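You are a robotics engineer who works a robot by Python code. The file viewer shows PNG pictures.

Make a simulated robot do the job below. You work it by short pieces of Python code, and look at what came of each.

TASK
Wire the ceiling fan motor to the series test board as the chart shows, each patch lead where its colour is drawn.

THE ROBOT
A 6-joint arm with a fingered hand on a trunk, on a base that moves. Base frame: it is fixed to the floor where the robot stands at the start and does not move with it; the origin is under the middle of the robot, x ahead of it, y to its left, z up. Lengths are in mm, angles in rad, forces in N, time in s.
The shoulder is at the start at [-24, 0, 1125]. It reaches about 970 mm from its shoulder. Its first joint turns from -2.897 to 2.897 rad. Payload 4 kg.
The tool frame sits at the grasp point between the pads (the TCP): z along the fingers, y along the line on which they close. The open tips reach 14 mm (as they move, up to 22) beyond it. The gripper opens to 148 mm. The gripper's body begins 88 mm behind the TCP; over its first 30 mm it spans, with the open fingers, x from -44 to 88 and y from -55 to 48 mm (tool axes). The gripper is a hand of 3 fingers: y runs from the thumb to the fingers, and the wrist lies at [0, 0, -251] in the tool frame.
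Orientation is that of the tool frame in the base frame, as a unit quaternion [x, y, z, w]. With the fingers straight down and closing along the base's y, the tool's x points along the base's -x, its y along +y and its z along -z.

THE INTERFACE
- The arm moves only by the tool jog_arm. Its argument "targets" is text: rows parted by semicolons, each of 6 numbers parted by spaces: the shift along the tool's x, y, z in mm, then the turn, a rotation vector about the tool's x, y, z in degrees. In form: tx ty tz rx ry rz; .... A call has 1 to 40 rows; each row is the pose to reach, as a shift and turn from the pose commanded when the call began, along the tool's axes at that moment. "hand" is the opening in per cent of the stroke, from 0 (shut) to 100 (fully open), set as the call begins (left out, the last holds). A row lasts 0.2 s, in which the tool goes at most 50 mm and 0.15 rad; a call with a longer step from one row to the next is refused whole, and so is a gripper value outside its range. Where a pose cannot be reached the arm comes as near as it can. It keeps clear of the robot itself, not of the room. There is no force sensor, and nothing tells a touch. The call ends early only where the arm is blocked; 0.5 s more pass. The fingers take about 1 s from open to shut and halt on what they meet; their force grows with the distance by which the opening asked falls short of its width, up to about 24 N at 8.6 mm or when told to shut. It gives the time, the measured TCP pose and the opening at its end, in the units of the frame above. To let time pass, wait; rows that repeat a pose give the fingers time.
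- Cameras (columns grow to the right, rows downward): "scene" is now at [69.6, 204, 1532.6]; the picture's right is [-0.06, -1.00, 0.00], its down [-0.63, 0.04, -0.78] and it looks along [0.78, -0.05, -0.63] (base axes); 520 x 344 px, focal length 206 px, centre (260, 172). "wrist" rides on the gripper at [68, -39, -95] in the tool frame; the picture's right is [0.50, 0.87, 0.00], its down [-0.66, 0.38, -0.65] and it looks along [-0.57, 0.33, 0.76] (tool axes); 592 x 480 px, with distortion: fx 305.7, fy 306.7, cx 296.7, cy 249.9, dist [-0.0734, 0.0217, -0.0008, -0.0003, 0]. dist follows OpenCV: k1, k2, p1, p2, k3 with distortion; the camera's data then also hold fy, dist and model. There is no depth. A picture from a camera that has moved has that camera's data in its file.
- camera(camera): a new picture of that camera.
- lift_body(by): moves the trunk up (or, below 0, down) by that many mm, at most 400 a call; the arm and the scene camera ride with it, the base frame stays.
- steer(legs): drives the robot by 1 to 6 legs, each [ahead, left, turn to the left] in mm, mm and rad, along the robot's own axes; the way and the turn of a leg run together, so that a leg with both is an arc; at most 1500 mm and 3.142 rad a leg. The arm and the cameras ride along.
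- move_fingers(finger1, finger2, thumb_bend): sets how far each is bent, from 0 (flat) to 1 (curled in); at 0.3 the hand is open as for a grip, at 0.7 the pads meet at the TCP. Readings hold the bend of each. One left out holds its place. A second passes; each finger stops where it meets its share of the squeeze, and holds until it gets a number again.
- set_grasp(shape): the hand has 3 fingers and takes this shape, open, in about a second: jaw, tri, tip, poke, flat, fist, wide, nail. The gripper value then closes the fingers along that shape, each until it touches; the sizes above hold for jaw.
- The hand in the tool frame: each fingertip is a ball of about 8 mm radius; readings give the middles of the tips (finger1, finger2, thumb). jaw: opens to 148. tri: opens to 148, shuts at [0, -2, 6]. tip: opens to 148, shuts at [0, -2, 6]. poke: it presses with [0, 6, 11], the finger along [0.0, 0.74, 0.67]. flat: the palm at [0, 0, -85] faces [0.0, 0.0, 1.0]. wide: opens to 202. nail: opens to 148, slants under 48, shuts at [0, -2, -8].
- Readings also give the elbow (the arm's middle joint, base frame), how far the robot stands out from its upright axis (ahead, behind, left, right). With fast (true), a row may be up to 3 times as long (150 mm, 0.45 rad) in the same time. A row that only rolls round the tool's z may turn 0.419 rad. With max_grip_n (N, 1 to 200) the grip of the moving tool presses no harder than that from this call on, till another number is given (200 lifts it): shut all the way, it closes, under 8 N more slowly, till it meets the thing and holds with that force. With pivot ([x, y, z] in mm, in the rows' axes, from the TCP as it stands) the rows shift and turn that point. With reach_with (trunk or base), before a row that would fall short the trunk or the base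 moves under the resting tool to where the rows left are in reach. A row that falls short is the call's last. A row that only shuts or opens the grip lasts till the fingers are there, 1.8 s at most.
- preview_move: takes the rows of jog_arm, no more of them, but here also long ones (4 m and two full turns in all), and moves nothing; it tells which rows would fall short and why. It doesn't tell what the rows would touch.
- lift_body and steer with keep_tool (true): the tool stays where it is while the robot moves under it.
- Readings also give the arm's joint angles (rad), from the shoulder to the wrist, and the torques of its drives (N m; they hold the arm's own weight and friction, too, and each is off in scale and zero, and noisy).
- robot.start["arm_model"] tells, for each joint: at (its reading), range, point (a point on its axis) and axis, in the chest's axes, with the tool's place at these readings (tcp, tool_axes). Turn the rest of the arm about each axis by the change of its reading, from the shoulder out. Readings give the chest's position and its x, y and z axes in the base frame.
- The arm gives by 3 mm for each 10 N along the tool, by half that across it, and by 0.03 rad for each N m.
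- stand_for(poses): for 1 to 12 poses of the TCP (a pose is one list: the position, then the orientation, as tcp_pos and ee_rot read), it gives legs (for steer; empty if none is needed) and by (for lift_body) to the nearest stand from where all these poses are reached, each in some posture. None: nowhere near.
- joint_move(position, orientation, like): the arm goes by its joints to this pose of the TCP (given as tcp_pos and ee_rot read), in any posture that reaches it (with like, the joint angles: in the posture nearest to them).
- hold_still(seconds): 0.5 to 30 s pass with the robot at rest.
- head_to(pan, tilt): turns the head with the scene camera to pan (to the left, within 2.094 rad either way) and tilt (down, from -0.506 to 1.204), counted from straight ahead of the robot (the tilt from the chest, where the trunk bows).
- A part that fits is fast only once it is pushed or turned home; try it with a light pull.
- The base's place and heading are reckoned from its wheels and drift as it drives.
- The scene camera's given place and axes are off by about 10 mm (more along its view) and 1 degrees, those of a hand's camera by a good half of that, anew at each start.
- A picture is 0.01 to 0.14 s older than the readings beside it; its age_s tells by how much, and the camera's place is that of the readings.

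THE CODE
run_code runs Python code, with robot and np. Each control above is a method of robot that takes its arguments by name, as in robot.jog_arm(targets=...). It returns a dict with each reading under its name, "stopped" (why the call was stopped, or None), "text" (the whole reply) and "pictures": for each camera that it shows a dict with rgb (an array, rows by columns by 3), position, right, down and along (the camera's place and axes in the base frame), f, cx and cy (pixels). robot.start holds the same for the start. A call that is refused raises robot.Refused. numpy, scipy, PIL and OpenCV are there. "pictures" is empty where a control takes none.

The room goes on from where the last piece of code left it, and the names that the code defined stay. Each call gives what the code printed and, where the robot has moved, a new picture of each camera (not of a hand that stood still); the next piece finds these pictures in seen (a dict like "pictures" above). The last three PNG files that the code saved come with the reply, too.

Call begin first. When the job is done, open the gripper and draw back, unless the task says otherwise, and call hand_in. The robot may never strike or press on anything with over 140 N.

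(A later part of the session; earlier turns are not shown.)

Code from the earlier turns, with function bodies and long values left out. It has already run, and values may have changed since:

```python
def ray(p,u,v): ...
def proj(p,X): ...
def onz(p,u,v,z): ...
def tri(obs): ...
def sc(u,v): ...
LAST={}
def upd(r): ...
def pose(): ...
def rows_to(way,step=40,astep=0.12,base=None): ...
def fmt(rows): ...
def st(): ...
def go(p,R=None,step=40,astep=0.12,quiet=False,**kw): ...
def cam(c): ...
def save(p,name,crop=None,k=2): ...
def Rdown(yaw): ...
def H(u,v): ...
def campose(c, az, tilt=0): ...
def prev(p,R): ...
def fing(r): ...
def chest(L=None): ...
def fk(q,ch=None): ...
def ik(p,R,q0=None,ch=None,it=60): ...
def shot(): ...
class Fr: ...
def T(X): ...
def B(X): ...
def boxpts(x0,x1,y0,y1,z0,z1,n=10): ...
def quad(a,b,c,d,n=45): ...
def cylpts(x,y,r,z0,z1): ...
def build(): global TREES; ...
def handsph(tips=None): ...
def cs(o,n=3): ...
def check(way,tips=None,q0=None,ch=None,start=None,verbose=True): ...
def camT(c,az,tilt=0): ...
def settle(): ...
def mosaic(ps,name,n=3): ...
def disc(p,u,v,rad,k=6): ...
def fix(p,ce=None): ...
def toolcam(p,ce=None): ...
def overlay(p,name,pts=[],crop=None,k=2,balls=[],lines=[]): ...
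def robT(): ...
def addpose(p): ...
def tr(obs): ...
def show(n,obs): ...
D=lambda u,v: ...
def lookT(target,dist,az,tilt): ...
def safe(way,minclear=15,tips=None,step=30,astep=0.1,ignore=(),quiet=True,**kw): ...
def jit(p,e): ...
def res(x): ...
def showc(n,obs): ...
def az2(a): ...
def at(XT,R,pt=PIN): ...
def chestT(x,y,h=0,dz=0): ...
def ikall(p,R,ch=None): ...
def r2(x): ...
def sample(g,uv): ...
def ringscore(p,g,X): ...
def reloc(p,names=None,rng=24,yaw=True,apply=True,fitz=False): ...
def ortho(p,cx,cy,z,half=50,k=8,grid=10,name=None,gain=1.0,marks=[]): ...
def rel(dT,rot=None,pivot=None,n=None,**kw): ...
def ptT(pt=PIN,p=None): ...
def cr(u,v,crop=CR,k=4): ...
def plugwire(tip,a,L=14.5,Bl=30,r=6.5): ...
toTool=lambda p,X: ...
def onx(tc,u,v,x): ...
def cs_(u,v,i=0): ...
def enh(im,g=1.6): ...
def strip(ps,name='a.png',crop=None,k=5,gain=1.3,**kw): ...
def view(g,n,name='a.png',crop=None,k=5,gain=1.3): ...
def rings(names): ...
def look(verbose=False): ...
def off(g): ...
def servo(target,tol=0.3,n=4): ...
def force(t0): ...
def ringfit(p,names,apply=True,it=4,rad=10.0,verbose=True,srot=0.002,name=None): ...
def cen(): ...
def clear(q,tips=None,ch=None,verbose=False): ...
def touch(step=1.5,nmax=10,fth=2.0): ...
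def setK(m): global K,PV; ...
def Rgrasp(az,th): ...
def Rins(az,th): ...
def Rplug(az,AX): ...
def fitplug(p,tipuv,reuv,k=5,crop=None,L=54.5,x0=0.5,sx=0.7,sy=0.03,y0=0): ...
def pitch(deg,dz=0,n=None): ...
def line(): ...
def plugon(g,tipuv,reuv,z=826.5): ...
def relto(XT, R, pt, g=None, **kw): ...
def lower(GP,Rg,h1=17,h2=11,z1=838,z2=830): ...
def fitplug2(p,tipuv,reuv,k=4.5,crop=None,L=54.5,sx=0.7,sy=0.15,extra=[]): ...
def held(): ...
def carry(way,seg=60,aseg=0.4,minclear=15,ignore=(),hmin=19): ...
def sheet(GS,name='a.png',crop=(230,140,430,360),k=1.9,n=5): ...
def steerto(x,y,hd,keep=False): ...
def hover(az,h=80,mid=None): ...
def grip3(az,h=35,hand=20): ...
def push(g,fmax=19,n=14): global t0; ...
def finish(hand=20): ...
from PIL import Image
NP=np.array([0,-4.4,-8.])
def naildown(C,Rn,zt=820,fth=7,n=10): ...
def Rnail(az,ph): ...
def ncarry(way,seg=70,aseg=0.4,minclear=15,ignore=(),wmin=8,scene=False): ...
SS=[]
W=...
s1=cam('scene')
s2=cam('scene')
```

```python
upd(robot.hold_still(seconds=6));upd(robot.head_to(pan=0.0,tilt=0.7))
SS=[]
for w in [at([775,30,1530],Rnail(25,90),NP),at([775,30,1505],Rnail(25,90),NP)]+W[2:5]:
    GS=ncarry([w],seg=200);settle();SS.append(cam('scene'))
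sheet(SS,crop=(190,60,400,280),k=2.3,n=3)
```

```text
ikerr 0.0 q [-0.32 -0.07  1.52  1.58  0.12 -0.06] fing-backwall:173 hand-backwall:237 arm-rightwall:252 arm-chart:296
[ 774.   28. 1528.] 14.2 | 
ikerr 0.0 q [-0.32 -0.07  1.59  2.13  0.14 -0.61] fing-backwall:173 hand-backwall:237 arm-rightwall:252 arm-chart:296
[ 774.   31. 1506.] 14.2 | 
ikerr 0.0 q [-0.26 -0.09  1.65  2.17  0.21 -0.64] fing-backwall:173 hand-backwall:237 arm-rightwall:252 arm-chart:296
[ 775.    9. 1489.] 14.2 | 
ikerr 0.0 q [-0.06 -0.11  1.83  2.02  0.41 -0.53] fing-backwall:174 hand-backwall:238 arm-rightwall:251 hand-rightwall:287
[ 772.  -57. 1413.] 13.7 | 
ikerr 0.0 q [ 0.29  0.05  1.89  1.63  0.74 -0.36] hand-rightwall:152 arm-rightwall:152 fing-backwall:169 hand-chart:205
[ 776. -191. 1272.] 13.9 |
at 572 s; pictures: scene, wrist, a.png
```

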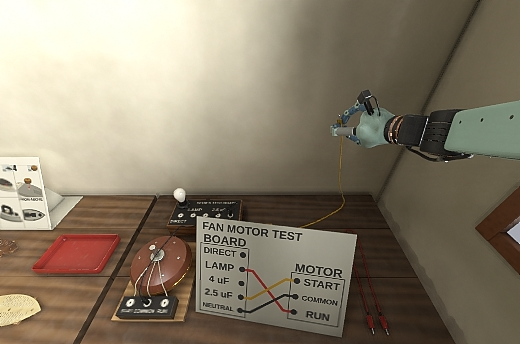

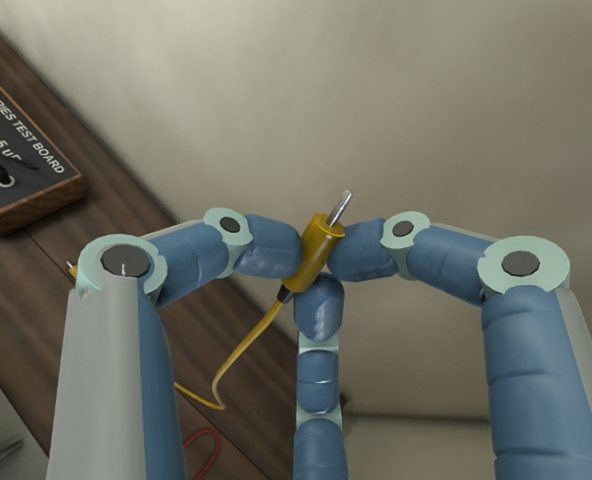

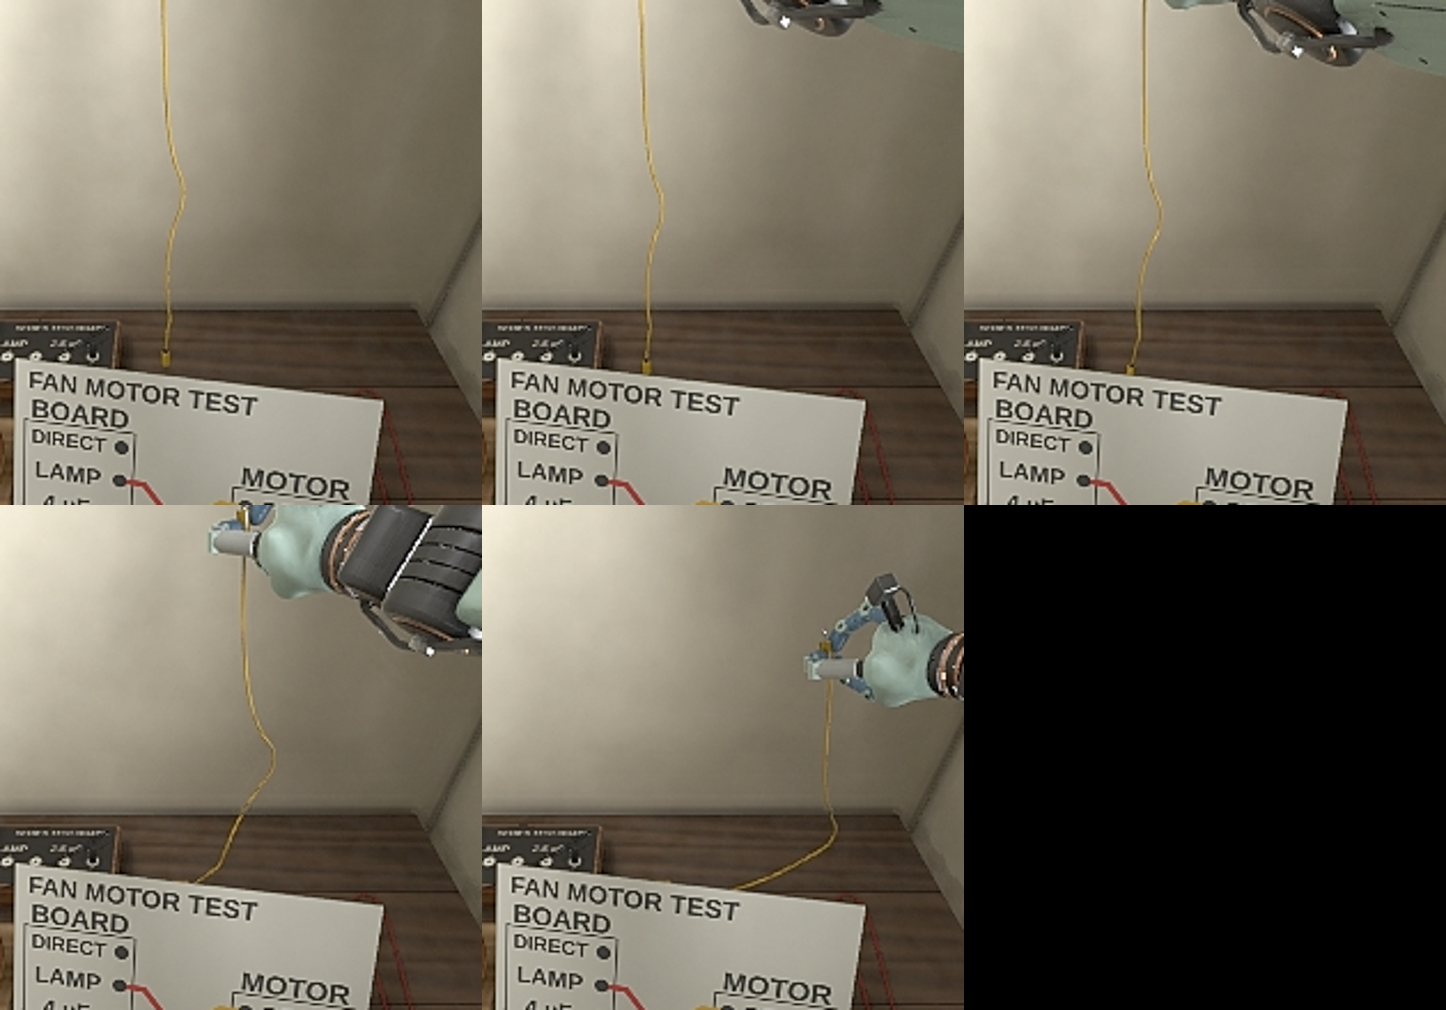

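```python
W2=[at([800,-190,1130],Rnail(42,52),NP),at([815,-130,1020],Rnail(65,35),NP),at([820,-40,900],Rnail(88,12),NP),at([820,20,850],Rnail(95,0),NP)]
check(W2);SS=[]
for w in W2:
    GS=ncarry([w],seg=200);settle();SS.append(GS[-1])
sheet(SS,crop=(0,0,592,480),k=1.2,n=2)
```

```text
ikerr 0.0 q [-0.31  1.1   0.81 -0.05  1.11  0.24] fing-table:23 hand-plugN:35 fing-board:38 hand-board:45
ikerr 0.0 q [ 0.28  0.34  1.69  1.21  0.83 -0.24] fing-backwall:126 hand-rightwall:132 arm-rightwall:132 hand-chart:156
[ 800. -188. 1130.] 14.2 | 
ikerr 0.0 q [ 0.12  0.62  1.37  0.75  0.95 -0.11] fing-backwall:101 hand-backwall:117 arm-backwall:138 hand-rightwall:141
[ 807. -163. 1074.] 14.2 | [ 814. -127. 1019.] 14.2 | 
ikerr 0.0 q [-0.15  0.92  1.03  0.22  1.03  0.07] fing-table:71 hand-backwall:75 arm-backwall:75 fing-backwall:100
[818. -84. 960.] 14.2 | [821. -40. 901.] 14.2 | 
ikerr 0.0 q [-0.31  1.1   0.81 -0.05  1.11  0.24] fing-table:23 hand-plugN:35 fing-board:38 hand-board:45
[820.  19. 848.] 14.2 |
at 584 s; pictures: scene, wrist, a.png
```

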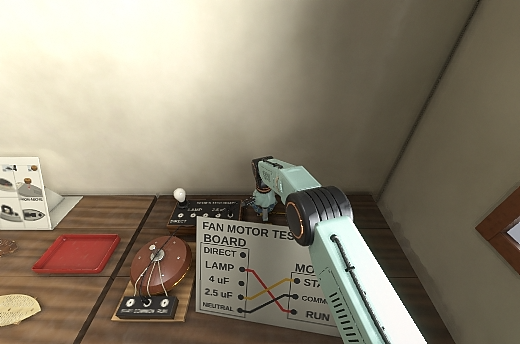

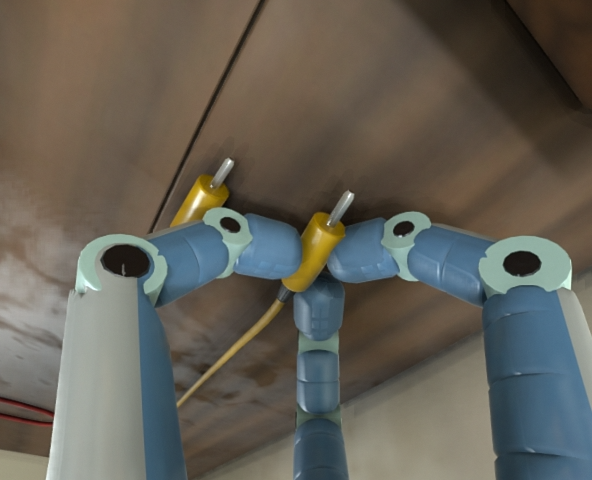

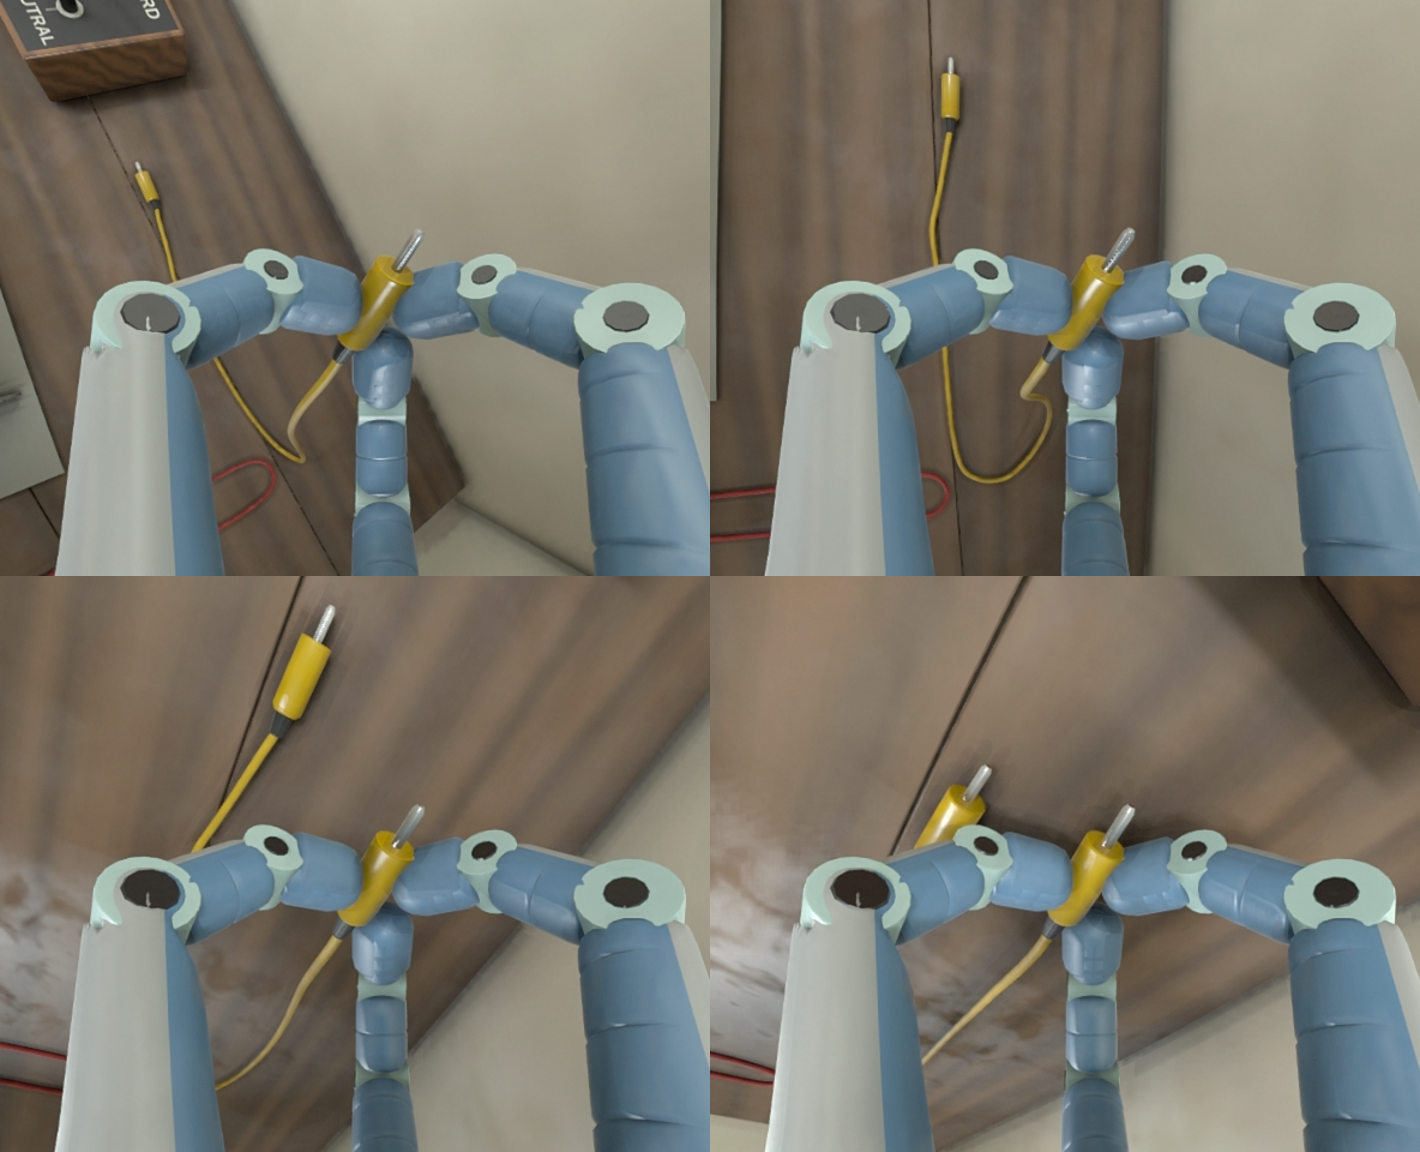

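```python
relto([829,28,840],Rnail(88,0),NP);settle();relto([829,28,832.5],Rnail(88,0),NP);settle();g=fix(shot());print(ptT(NP,g))
upd(robot.jog_arm(targets='0 0 0 0 0 0',hand=19));settle();g1=fix(shot());rel([0,0,60]);settle();g2=fix(shot())
strip([g,g1,g2],crop=(200,130,400,340),k=2.5)
w=[at([800,60,1020],Rnail(80,10),NP),camT([730,170,1130],60,10)];check(w)
```

```text
[830.426  28.618 830.925]
ikerr 0.0 q [-0.42  0.54  1.73  1.6   0.43  0.01] hand-chart:36 arm-chart:39 fing-board:59 fing-chart:59
at 590 s; pictures: scene, wrist, a.png
```

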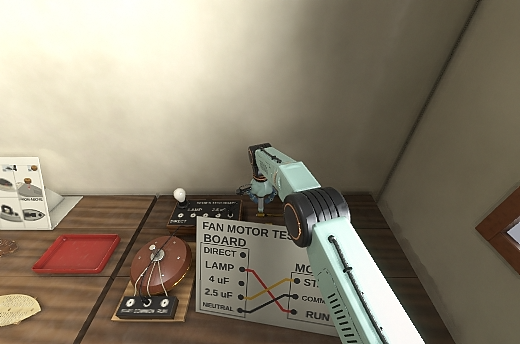

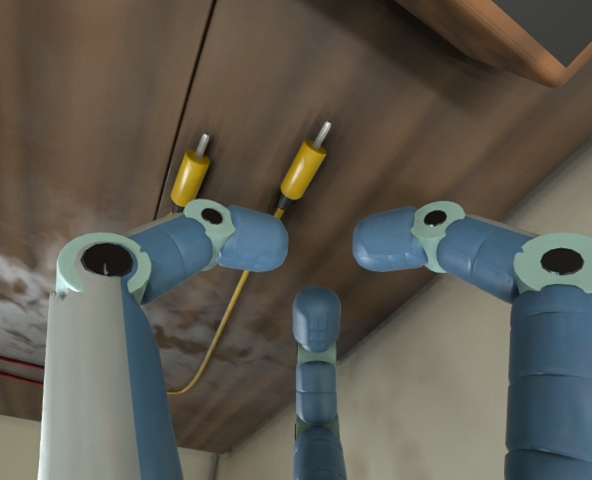

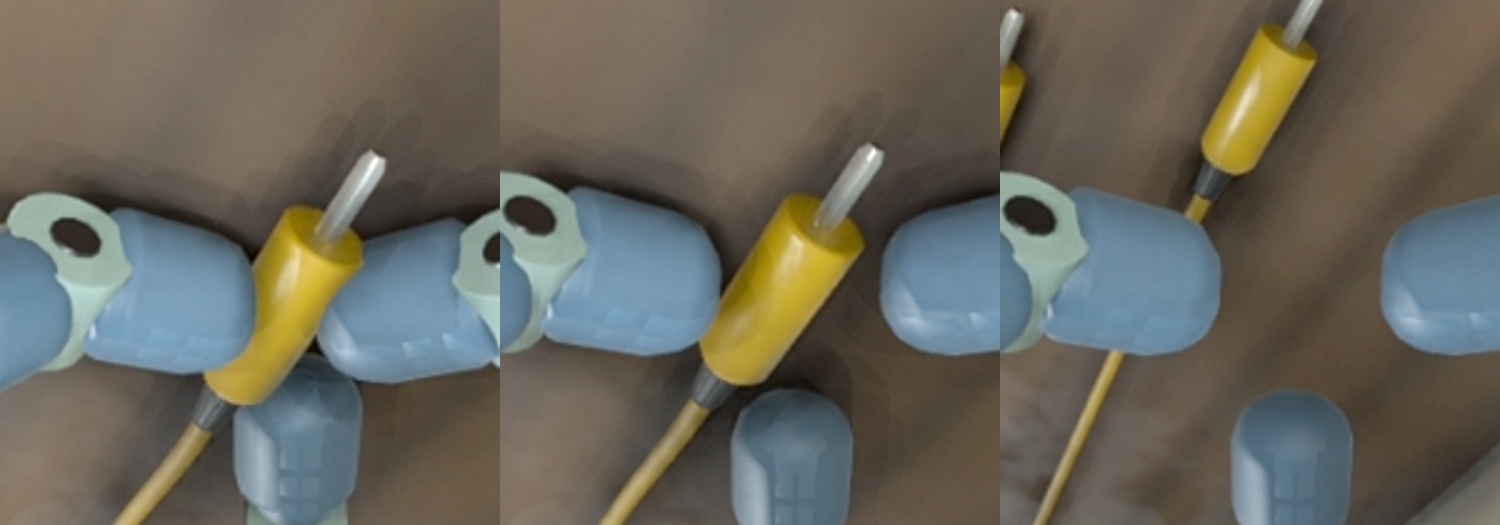

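```python
tpB,azB=plugon(g2,(329,122),(279,211));tpA,azA=plugon(g2,(206,135),(177,210))
safe([at([790,20,1030],Rnail(80,15),NP),at([740,20,1150],Rnail(60,40),NP)],minclear=20)
steerto(224,-20,0);upd(robot.head_to(pan=0.4,tilt=0.75))
w=[camT([735,175,1150],45,12)];check(w);safe(w,minclear=20);settle();g=fix(shot())
RN=['2.5uF','4uF','LAMP','DIRECT'];N_='2.5uF'
ringfit(g,['4uF','LAMP','DIRECT']);save(g,'a.png');ortho(g,790,220,883,half=130,k=4,grid=20,name='b.png',gain=1.5)
```

```text
tip [828.788  61.017 826.5  ] rear [829.614   3.965 826.5  ] len 57.1 az 90.8
tip [778.267  27.652 826.5  ] rear [776.107 -23.099 826.5  ] len 50.8 az 87.6
(array([222.429, -14.777]), np.float64(0.1657864733334904)) None
ikerr 0.0 q [-0.16  0.31  2.1   1.97  0.51 -0.35] hand-chart:29 arm-chart:42 fing-chart:65 fing-plugN:93
ringfit n 155 shift [ 0.75 -0.59  0.27] rot [-0.01 -0.02 -0.  ] med 0.13 px
at 600 s; pictures: scene, wrist, a.png, b.png
```

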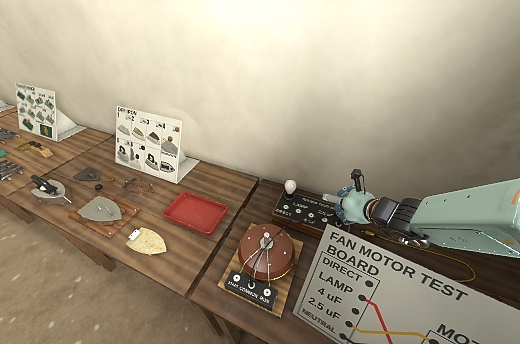

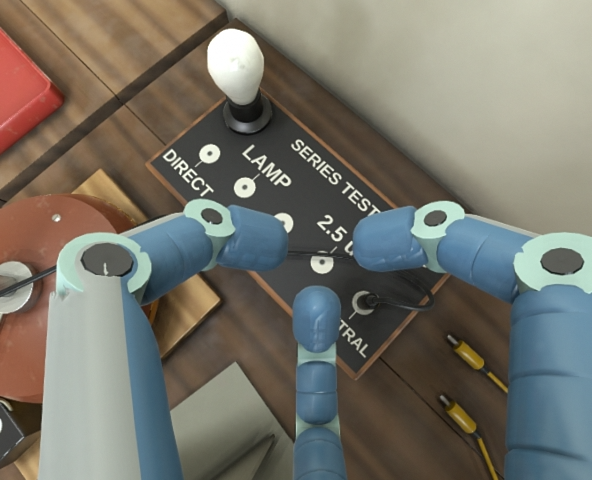

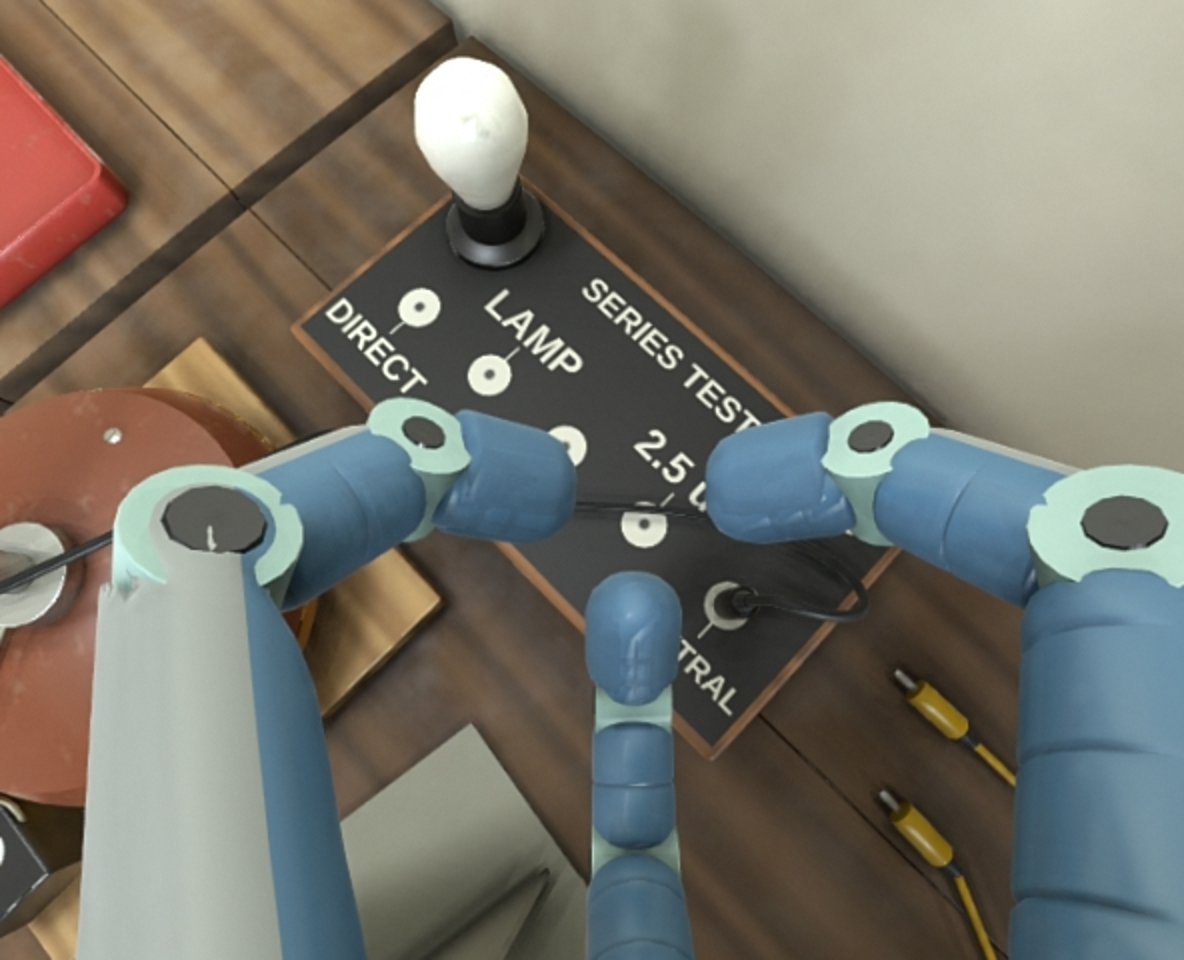

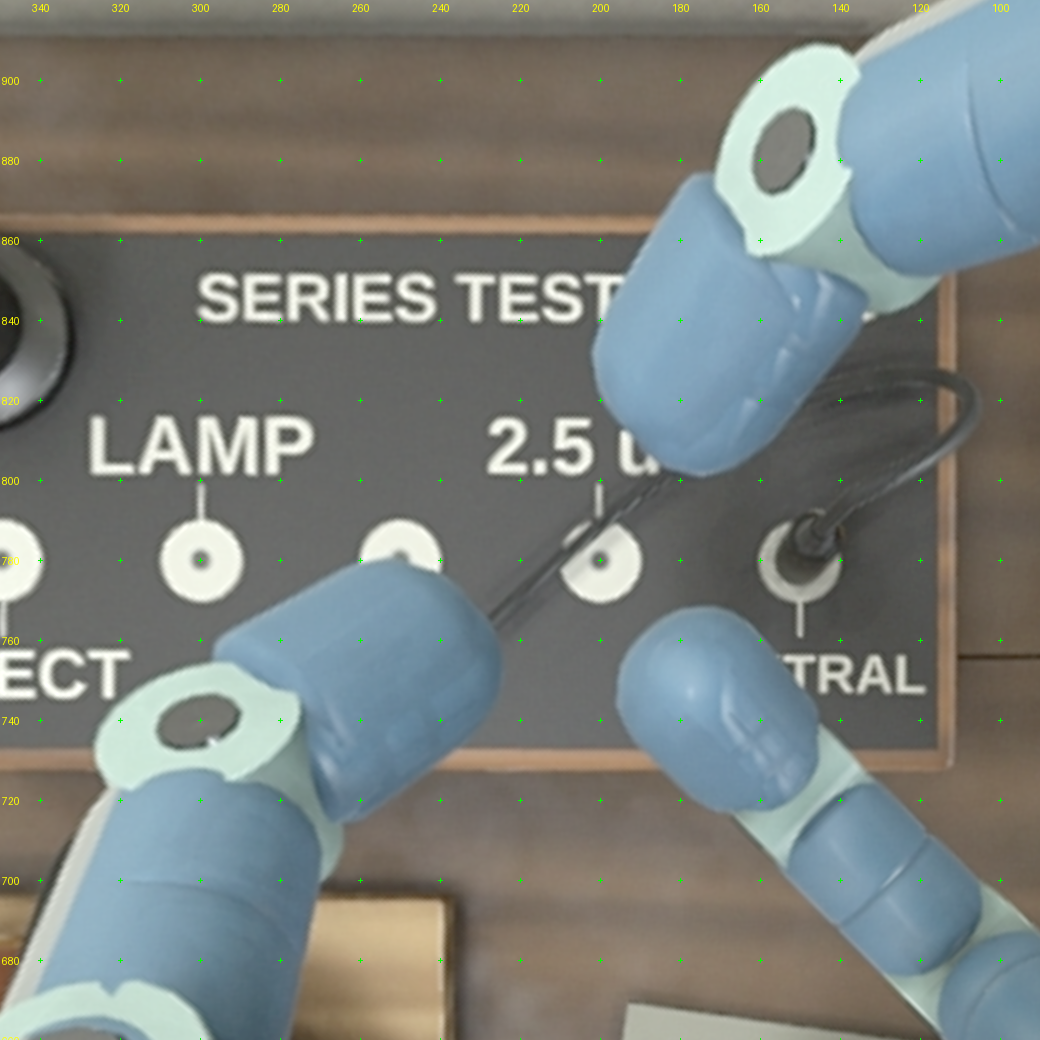

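```python
upd(robot.set_grasp(shape='jaw'));upd(robot.jog_arm(targets='0 0 0 0 0 0',hand=1,max_grip_n=5));settle();line()
E=np.array([0,0,17.]);Rv=Rins(-15,0)
w=[at([745,212,1000],Rv,E),at([746,212,915],Rv,E)];check(w+[at([746,212,884],Rv,E),at([772,238,884],Rv,E)]);safe(w,minclear=10);settle();g=fix(shot());ringfit(g,['4uF','LAMP','DIRECT','2.5uF']);print(ptT(E,g))
save(g,'a.png');ortho(g,780,230,884,half=70,k=7,grid=10,name='b.png',gain=1.5)
```

```text
[ 762.4  197.9 1018.2] w 0.0 [[6.4, 3.2, 6.9], [-5.5, 2.9, 7.3], [0.3, -7.9, 6.1]] [0.7, 0.7, 0.7] [-0.44, -16.12, 0.31, -5.78, 0.27, 0.67, 0.11]
ikerr 0.0 q [-0.41  0.8   1.26 -0.07  0.96  0.71] fing-board:4 fing-plugN:12 hand-chart:34 hand-bulb:48
ringfit n 112 shift [-0.56  0.22  0.41] rot [ 0.04 -0.02 -0.04] med 0.26 px
[745.874 208.494 915.063]
at 611 s; pictures: scene, wrist, a.png, b.png
```

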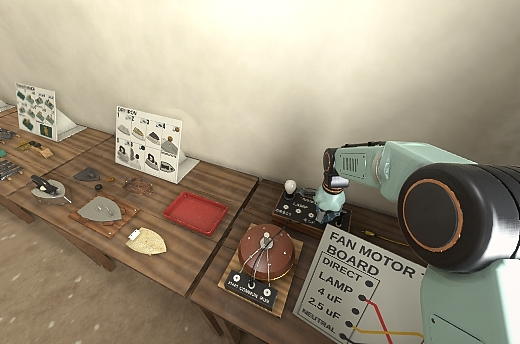

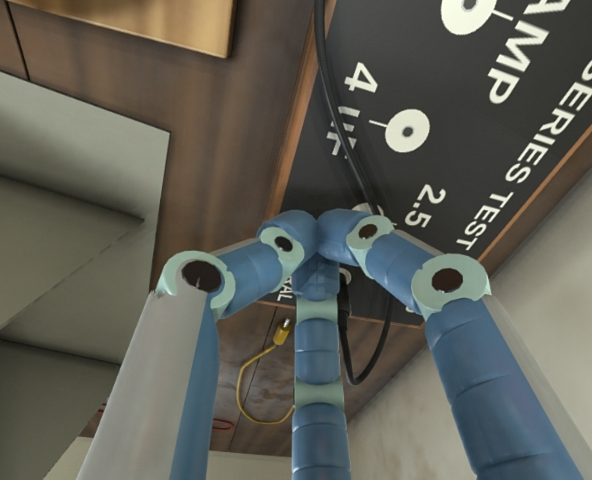

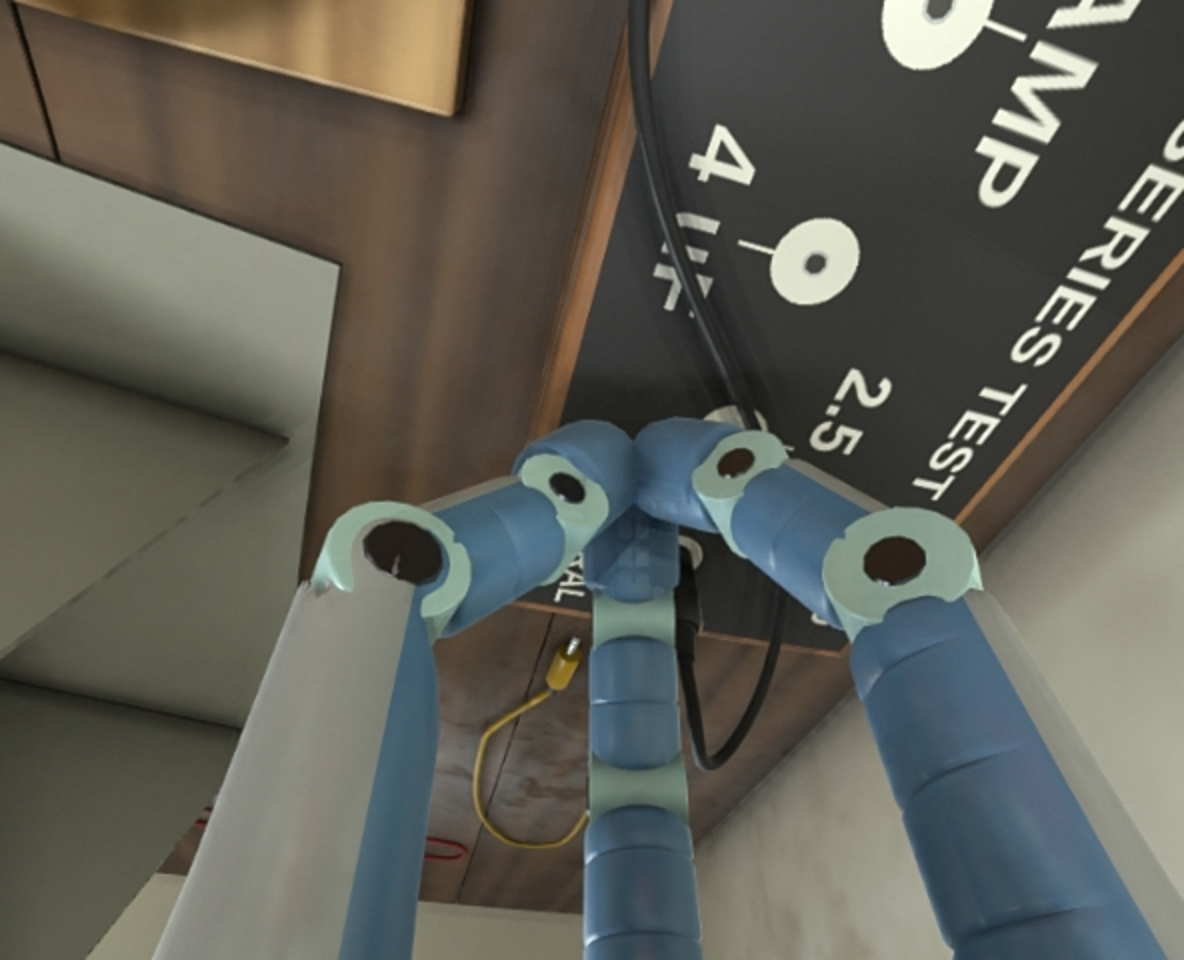

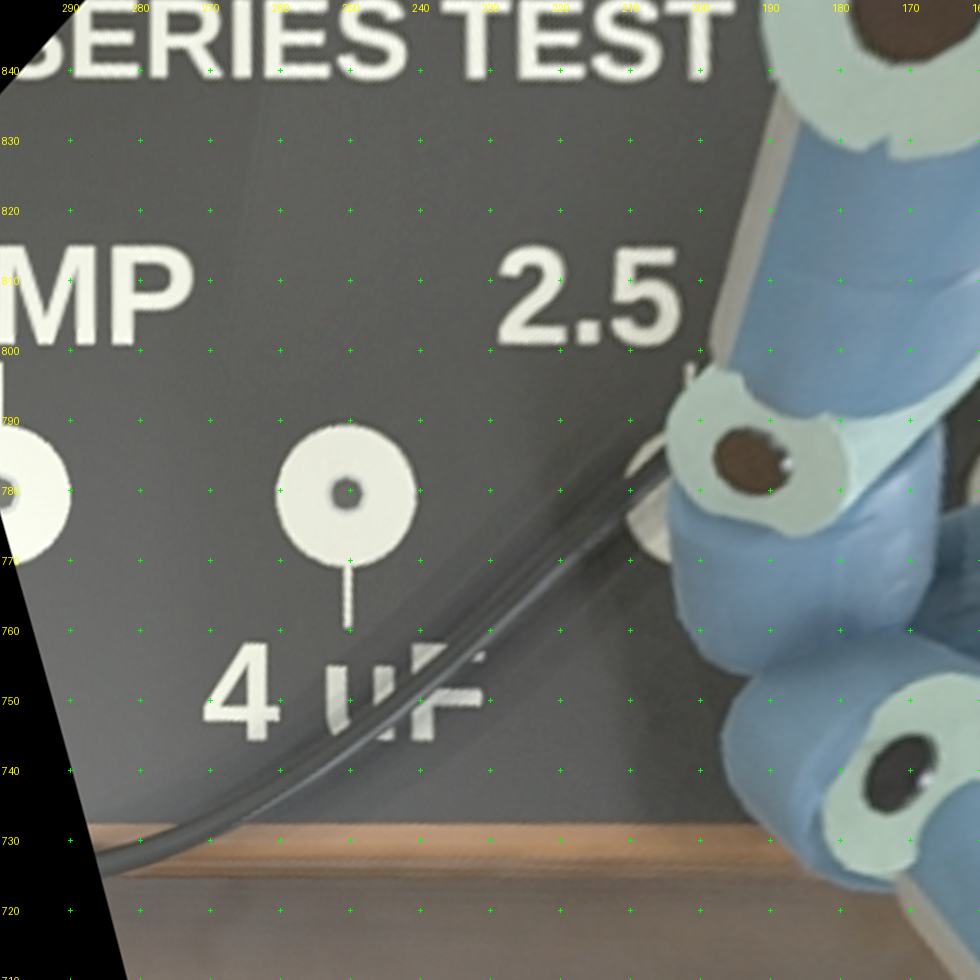

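```python
relto([750,208,892],Rv,E);settle();g=fix(shot());ringfit(g,['4uF','LAMP']);print(ptT(E,g))
t0=np.array(LAST['joint torques'])
for i in range(7):
    rel([0,0,-1.7]);f=force(t0);g=fix(shot());print(ptT(E,g).round(1),f)
    if f[2]>2.5 or ptT(E,g)[2]<881: break
rel([0,0,2]);GS=[fix(shot())]
for i in range(3):
    rel([8.5,7.5,0],n=2);GS.append(fix(shot()));print(ptT(E,GS[-1]).round(1),force(t0))
rel([-5,-5,0]);rel([-10,10,50]);settle();g=fix(shot());GS.append(g)
sheet(GS,crop=(220,60,460,290),k=2,n=3);ortho(g,780,230,884,half=70,k=7,grid=10,name='b.png',gain=1.5)
```

```text
ringfit n 85 shift [ 0.01  0.66 -0.41] rot [ 0.01 -0.03  0.  ] med 0.24 px
[750.328 207.366 890.867]
[752.2 207.8 888.5] [-0.1 -0.1 -0.2]
[751.3 208.1 887.6] [-0.1 -0.   0.2]
[749.6 207.5 885.9] [ 0.1  0.  -0.4]
[749.8 207.7 885.1] [-0.1 -0.   0.6]
[749.  207.6 881.4] [-0.   0.1  0.3]
[749.3 207.6 880.6] [-0.2 -0.2  0.3]
[758.9 215.8 883.6] [ 0.  -0.3 -0.1]
[768.5 222.5 882.7] [-0.1  0.  -1. ]
[776.2 230.4 883.1] [ 0.2 -0.4 -1.2]
at 622 s; pictures: scene, wrist, a.png, b.png
```

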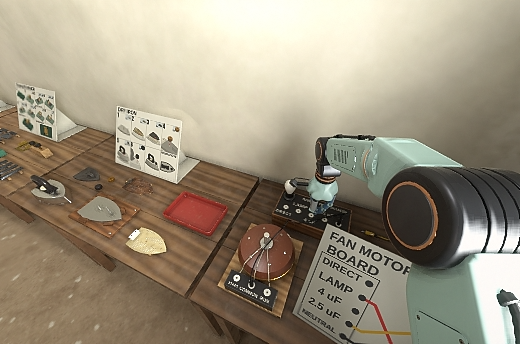

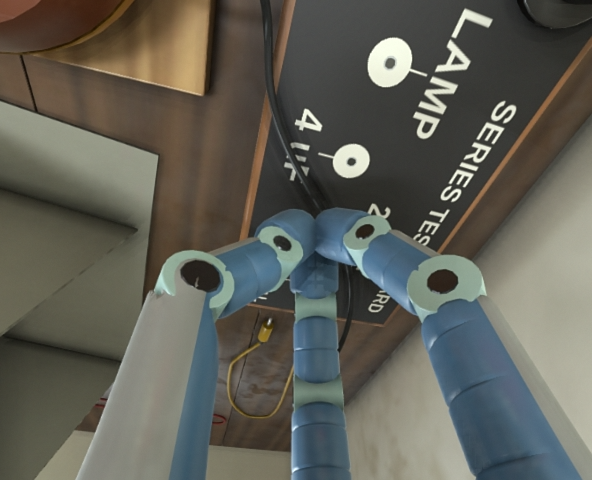

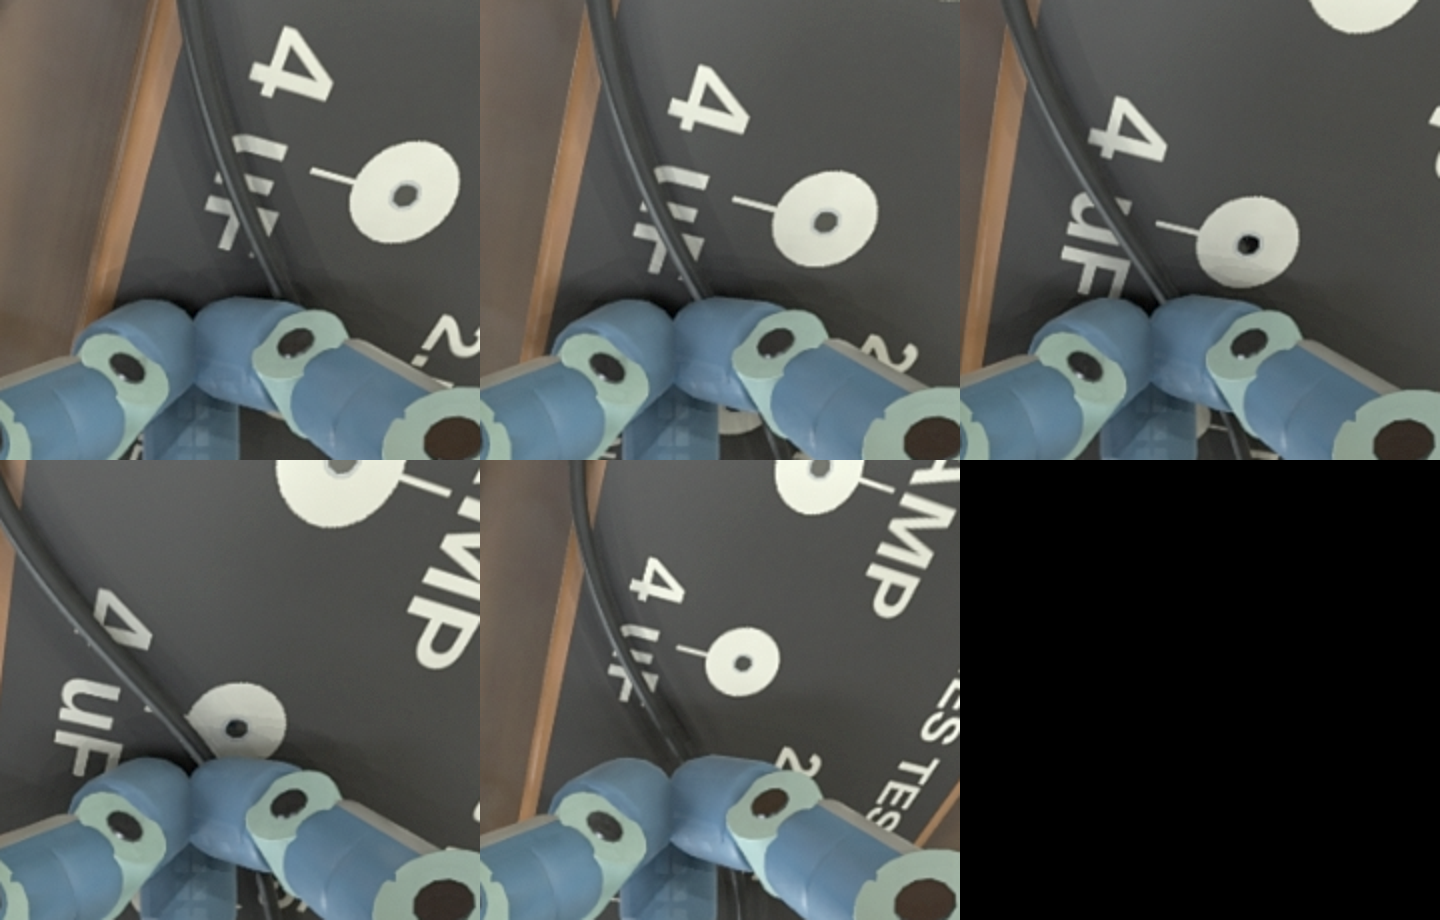

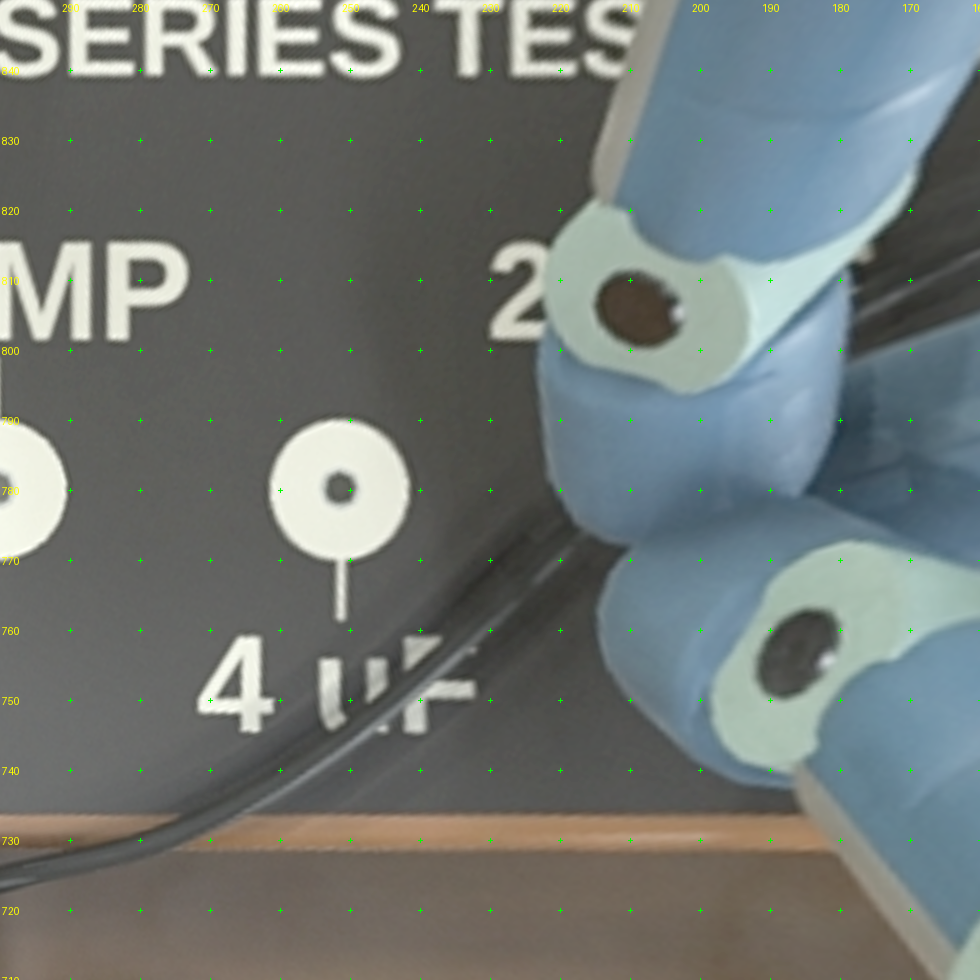

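```python
safe([at([750,240,1060],Rins(-15,0),E)],minclear=10)
w=[camT([660,280,1260],70,3)];check(w);safe(w,minclear=20);upd(robot.jog_arm(targets='0 0 0 0 0 0',hand=100));settle();gt=fix(shot());save(gt,'a.png')
ortho(gt,660,290,900,half=230,k=2.4,grid=20,name='b.png',gain=1.5)
upd(robot.head_to(pan=0.6,tilt=0.85));s=cam('scene');Image.fromarray(enh(overlay(s,None,crop=(200,120,440,320),k=5),1.3)).save('c.png')
```

```text
ikerr 0.0 q [-0.34  0.1   1.94  0.94  0.67  0.54] fing-chart:62 hand-chart:99 fing-bulb:138 hand-backwall:157
at 628 s; pictures: scene, wrist, a.png, b.png, c.png
```

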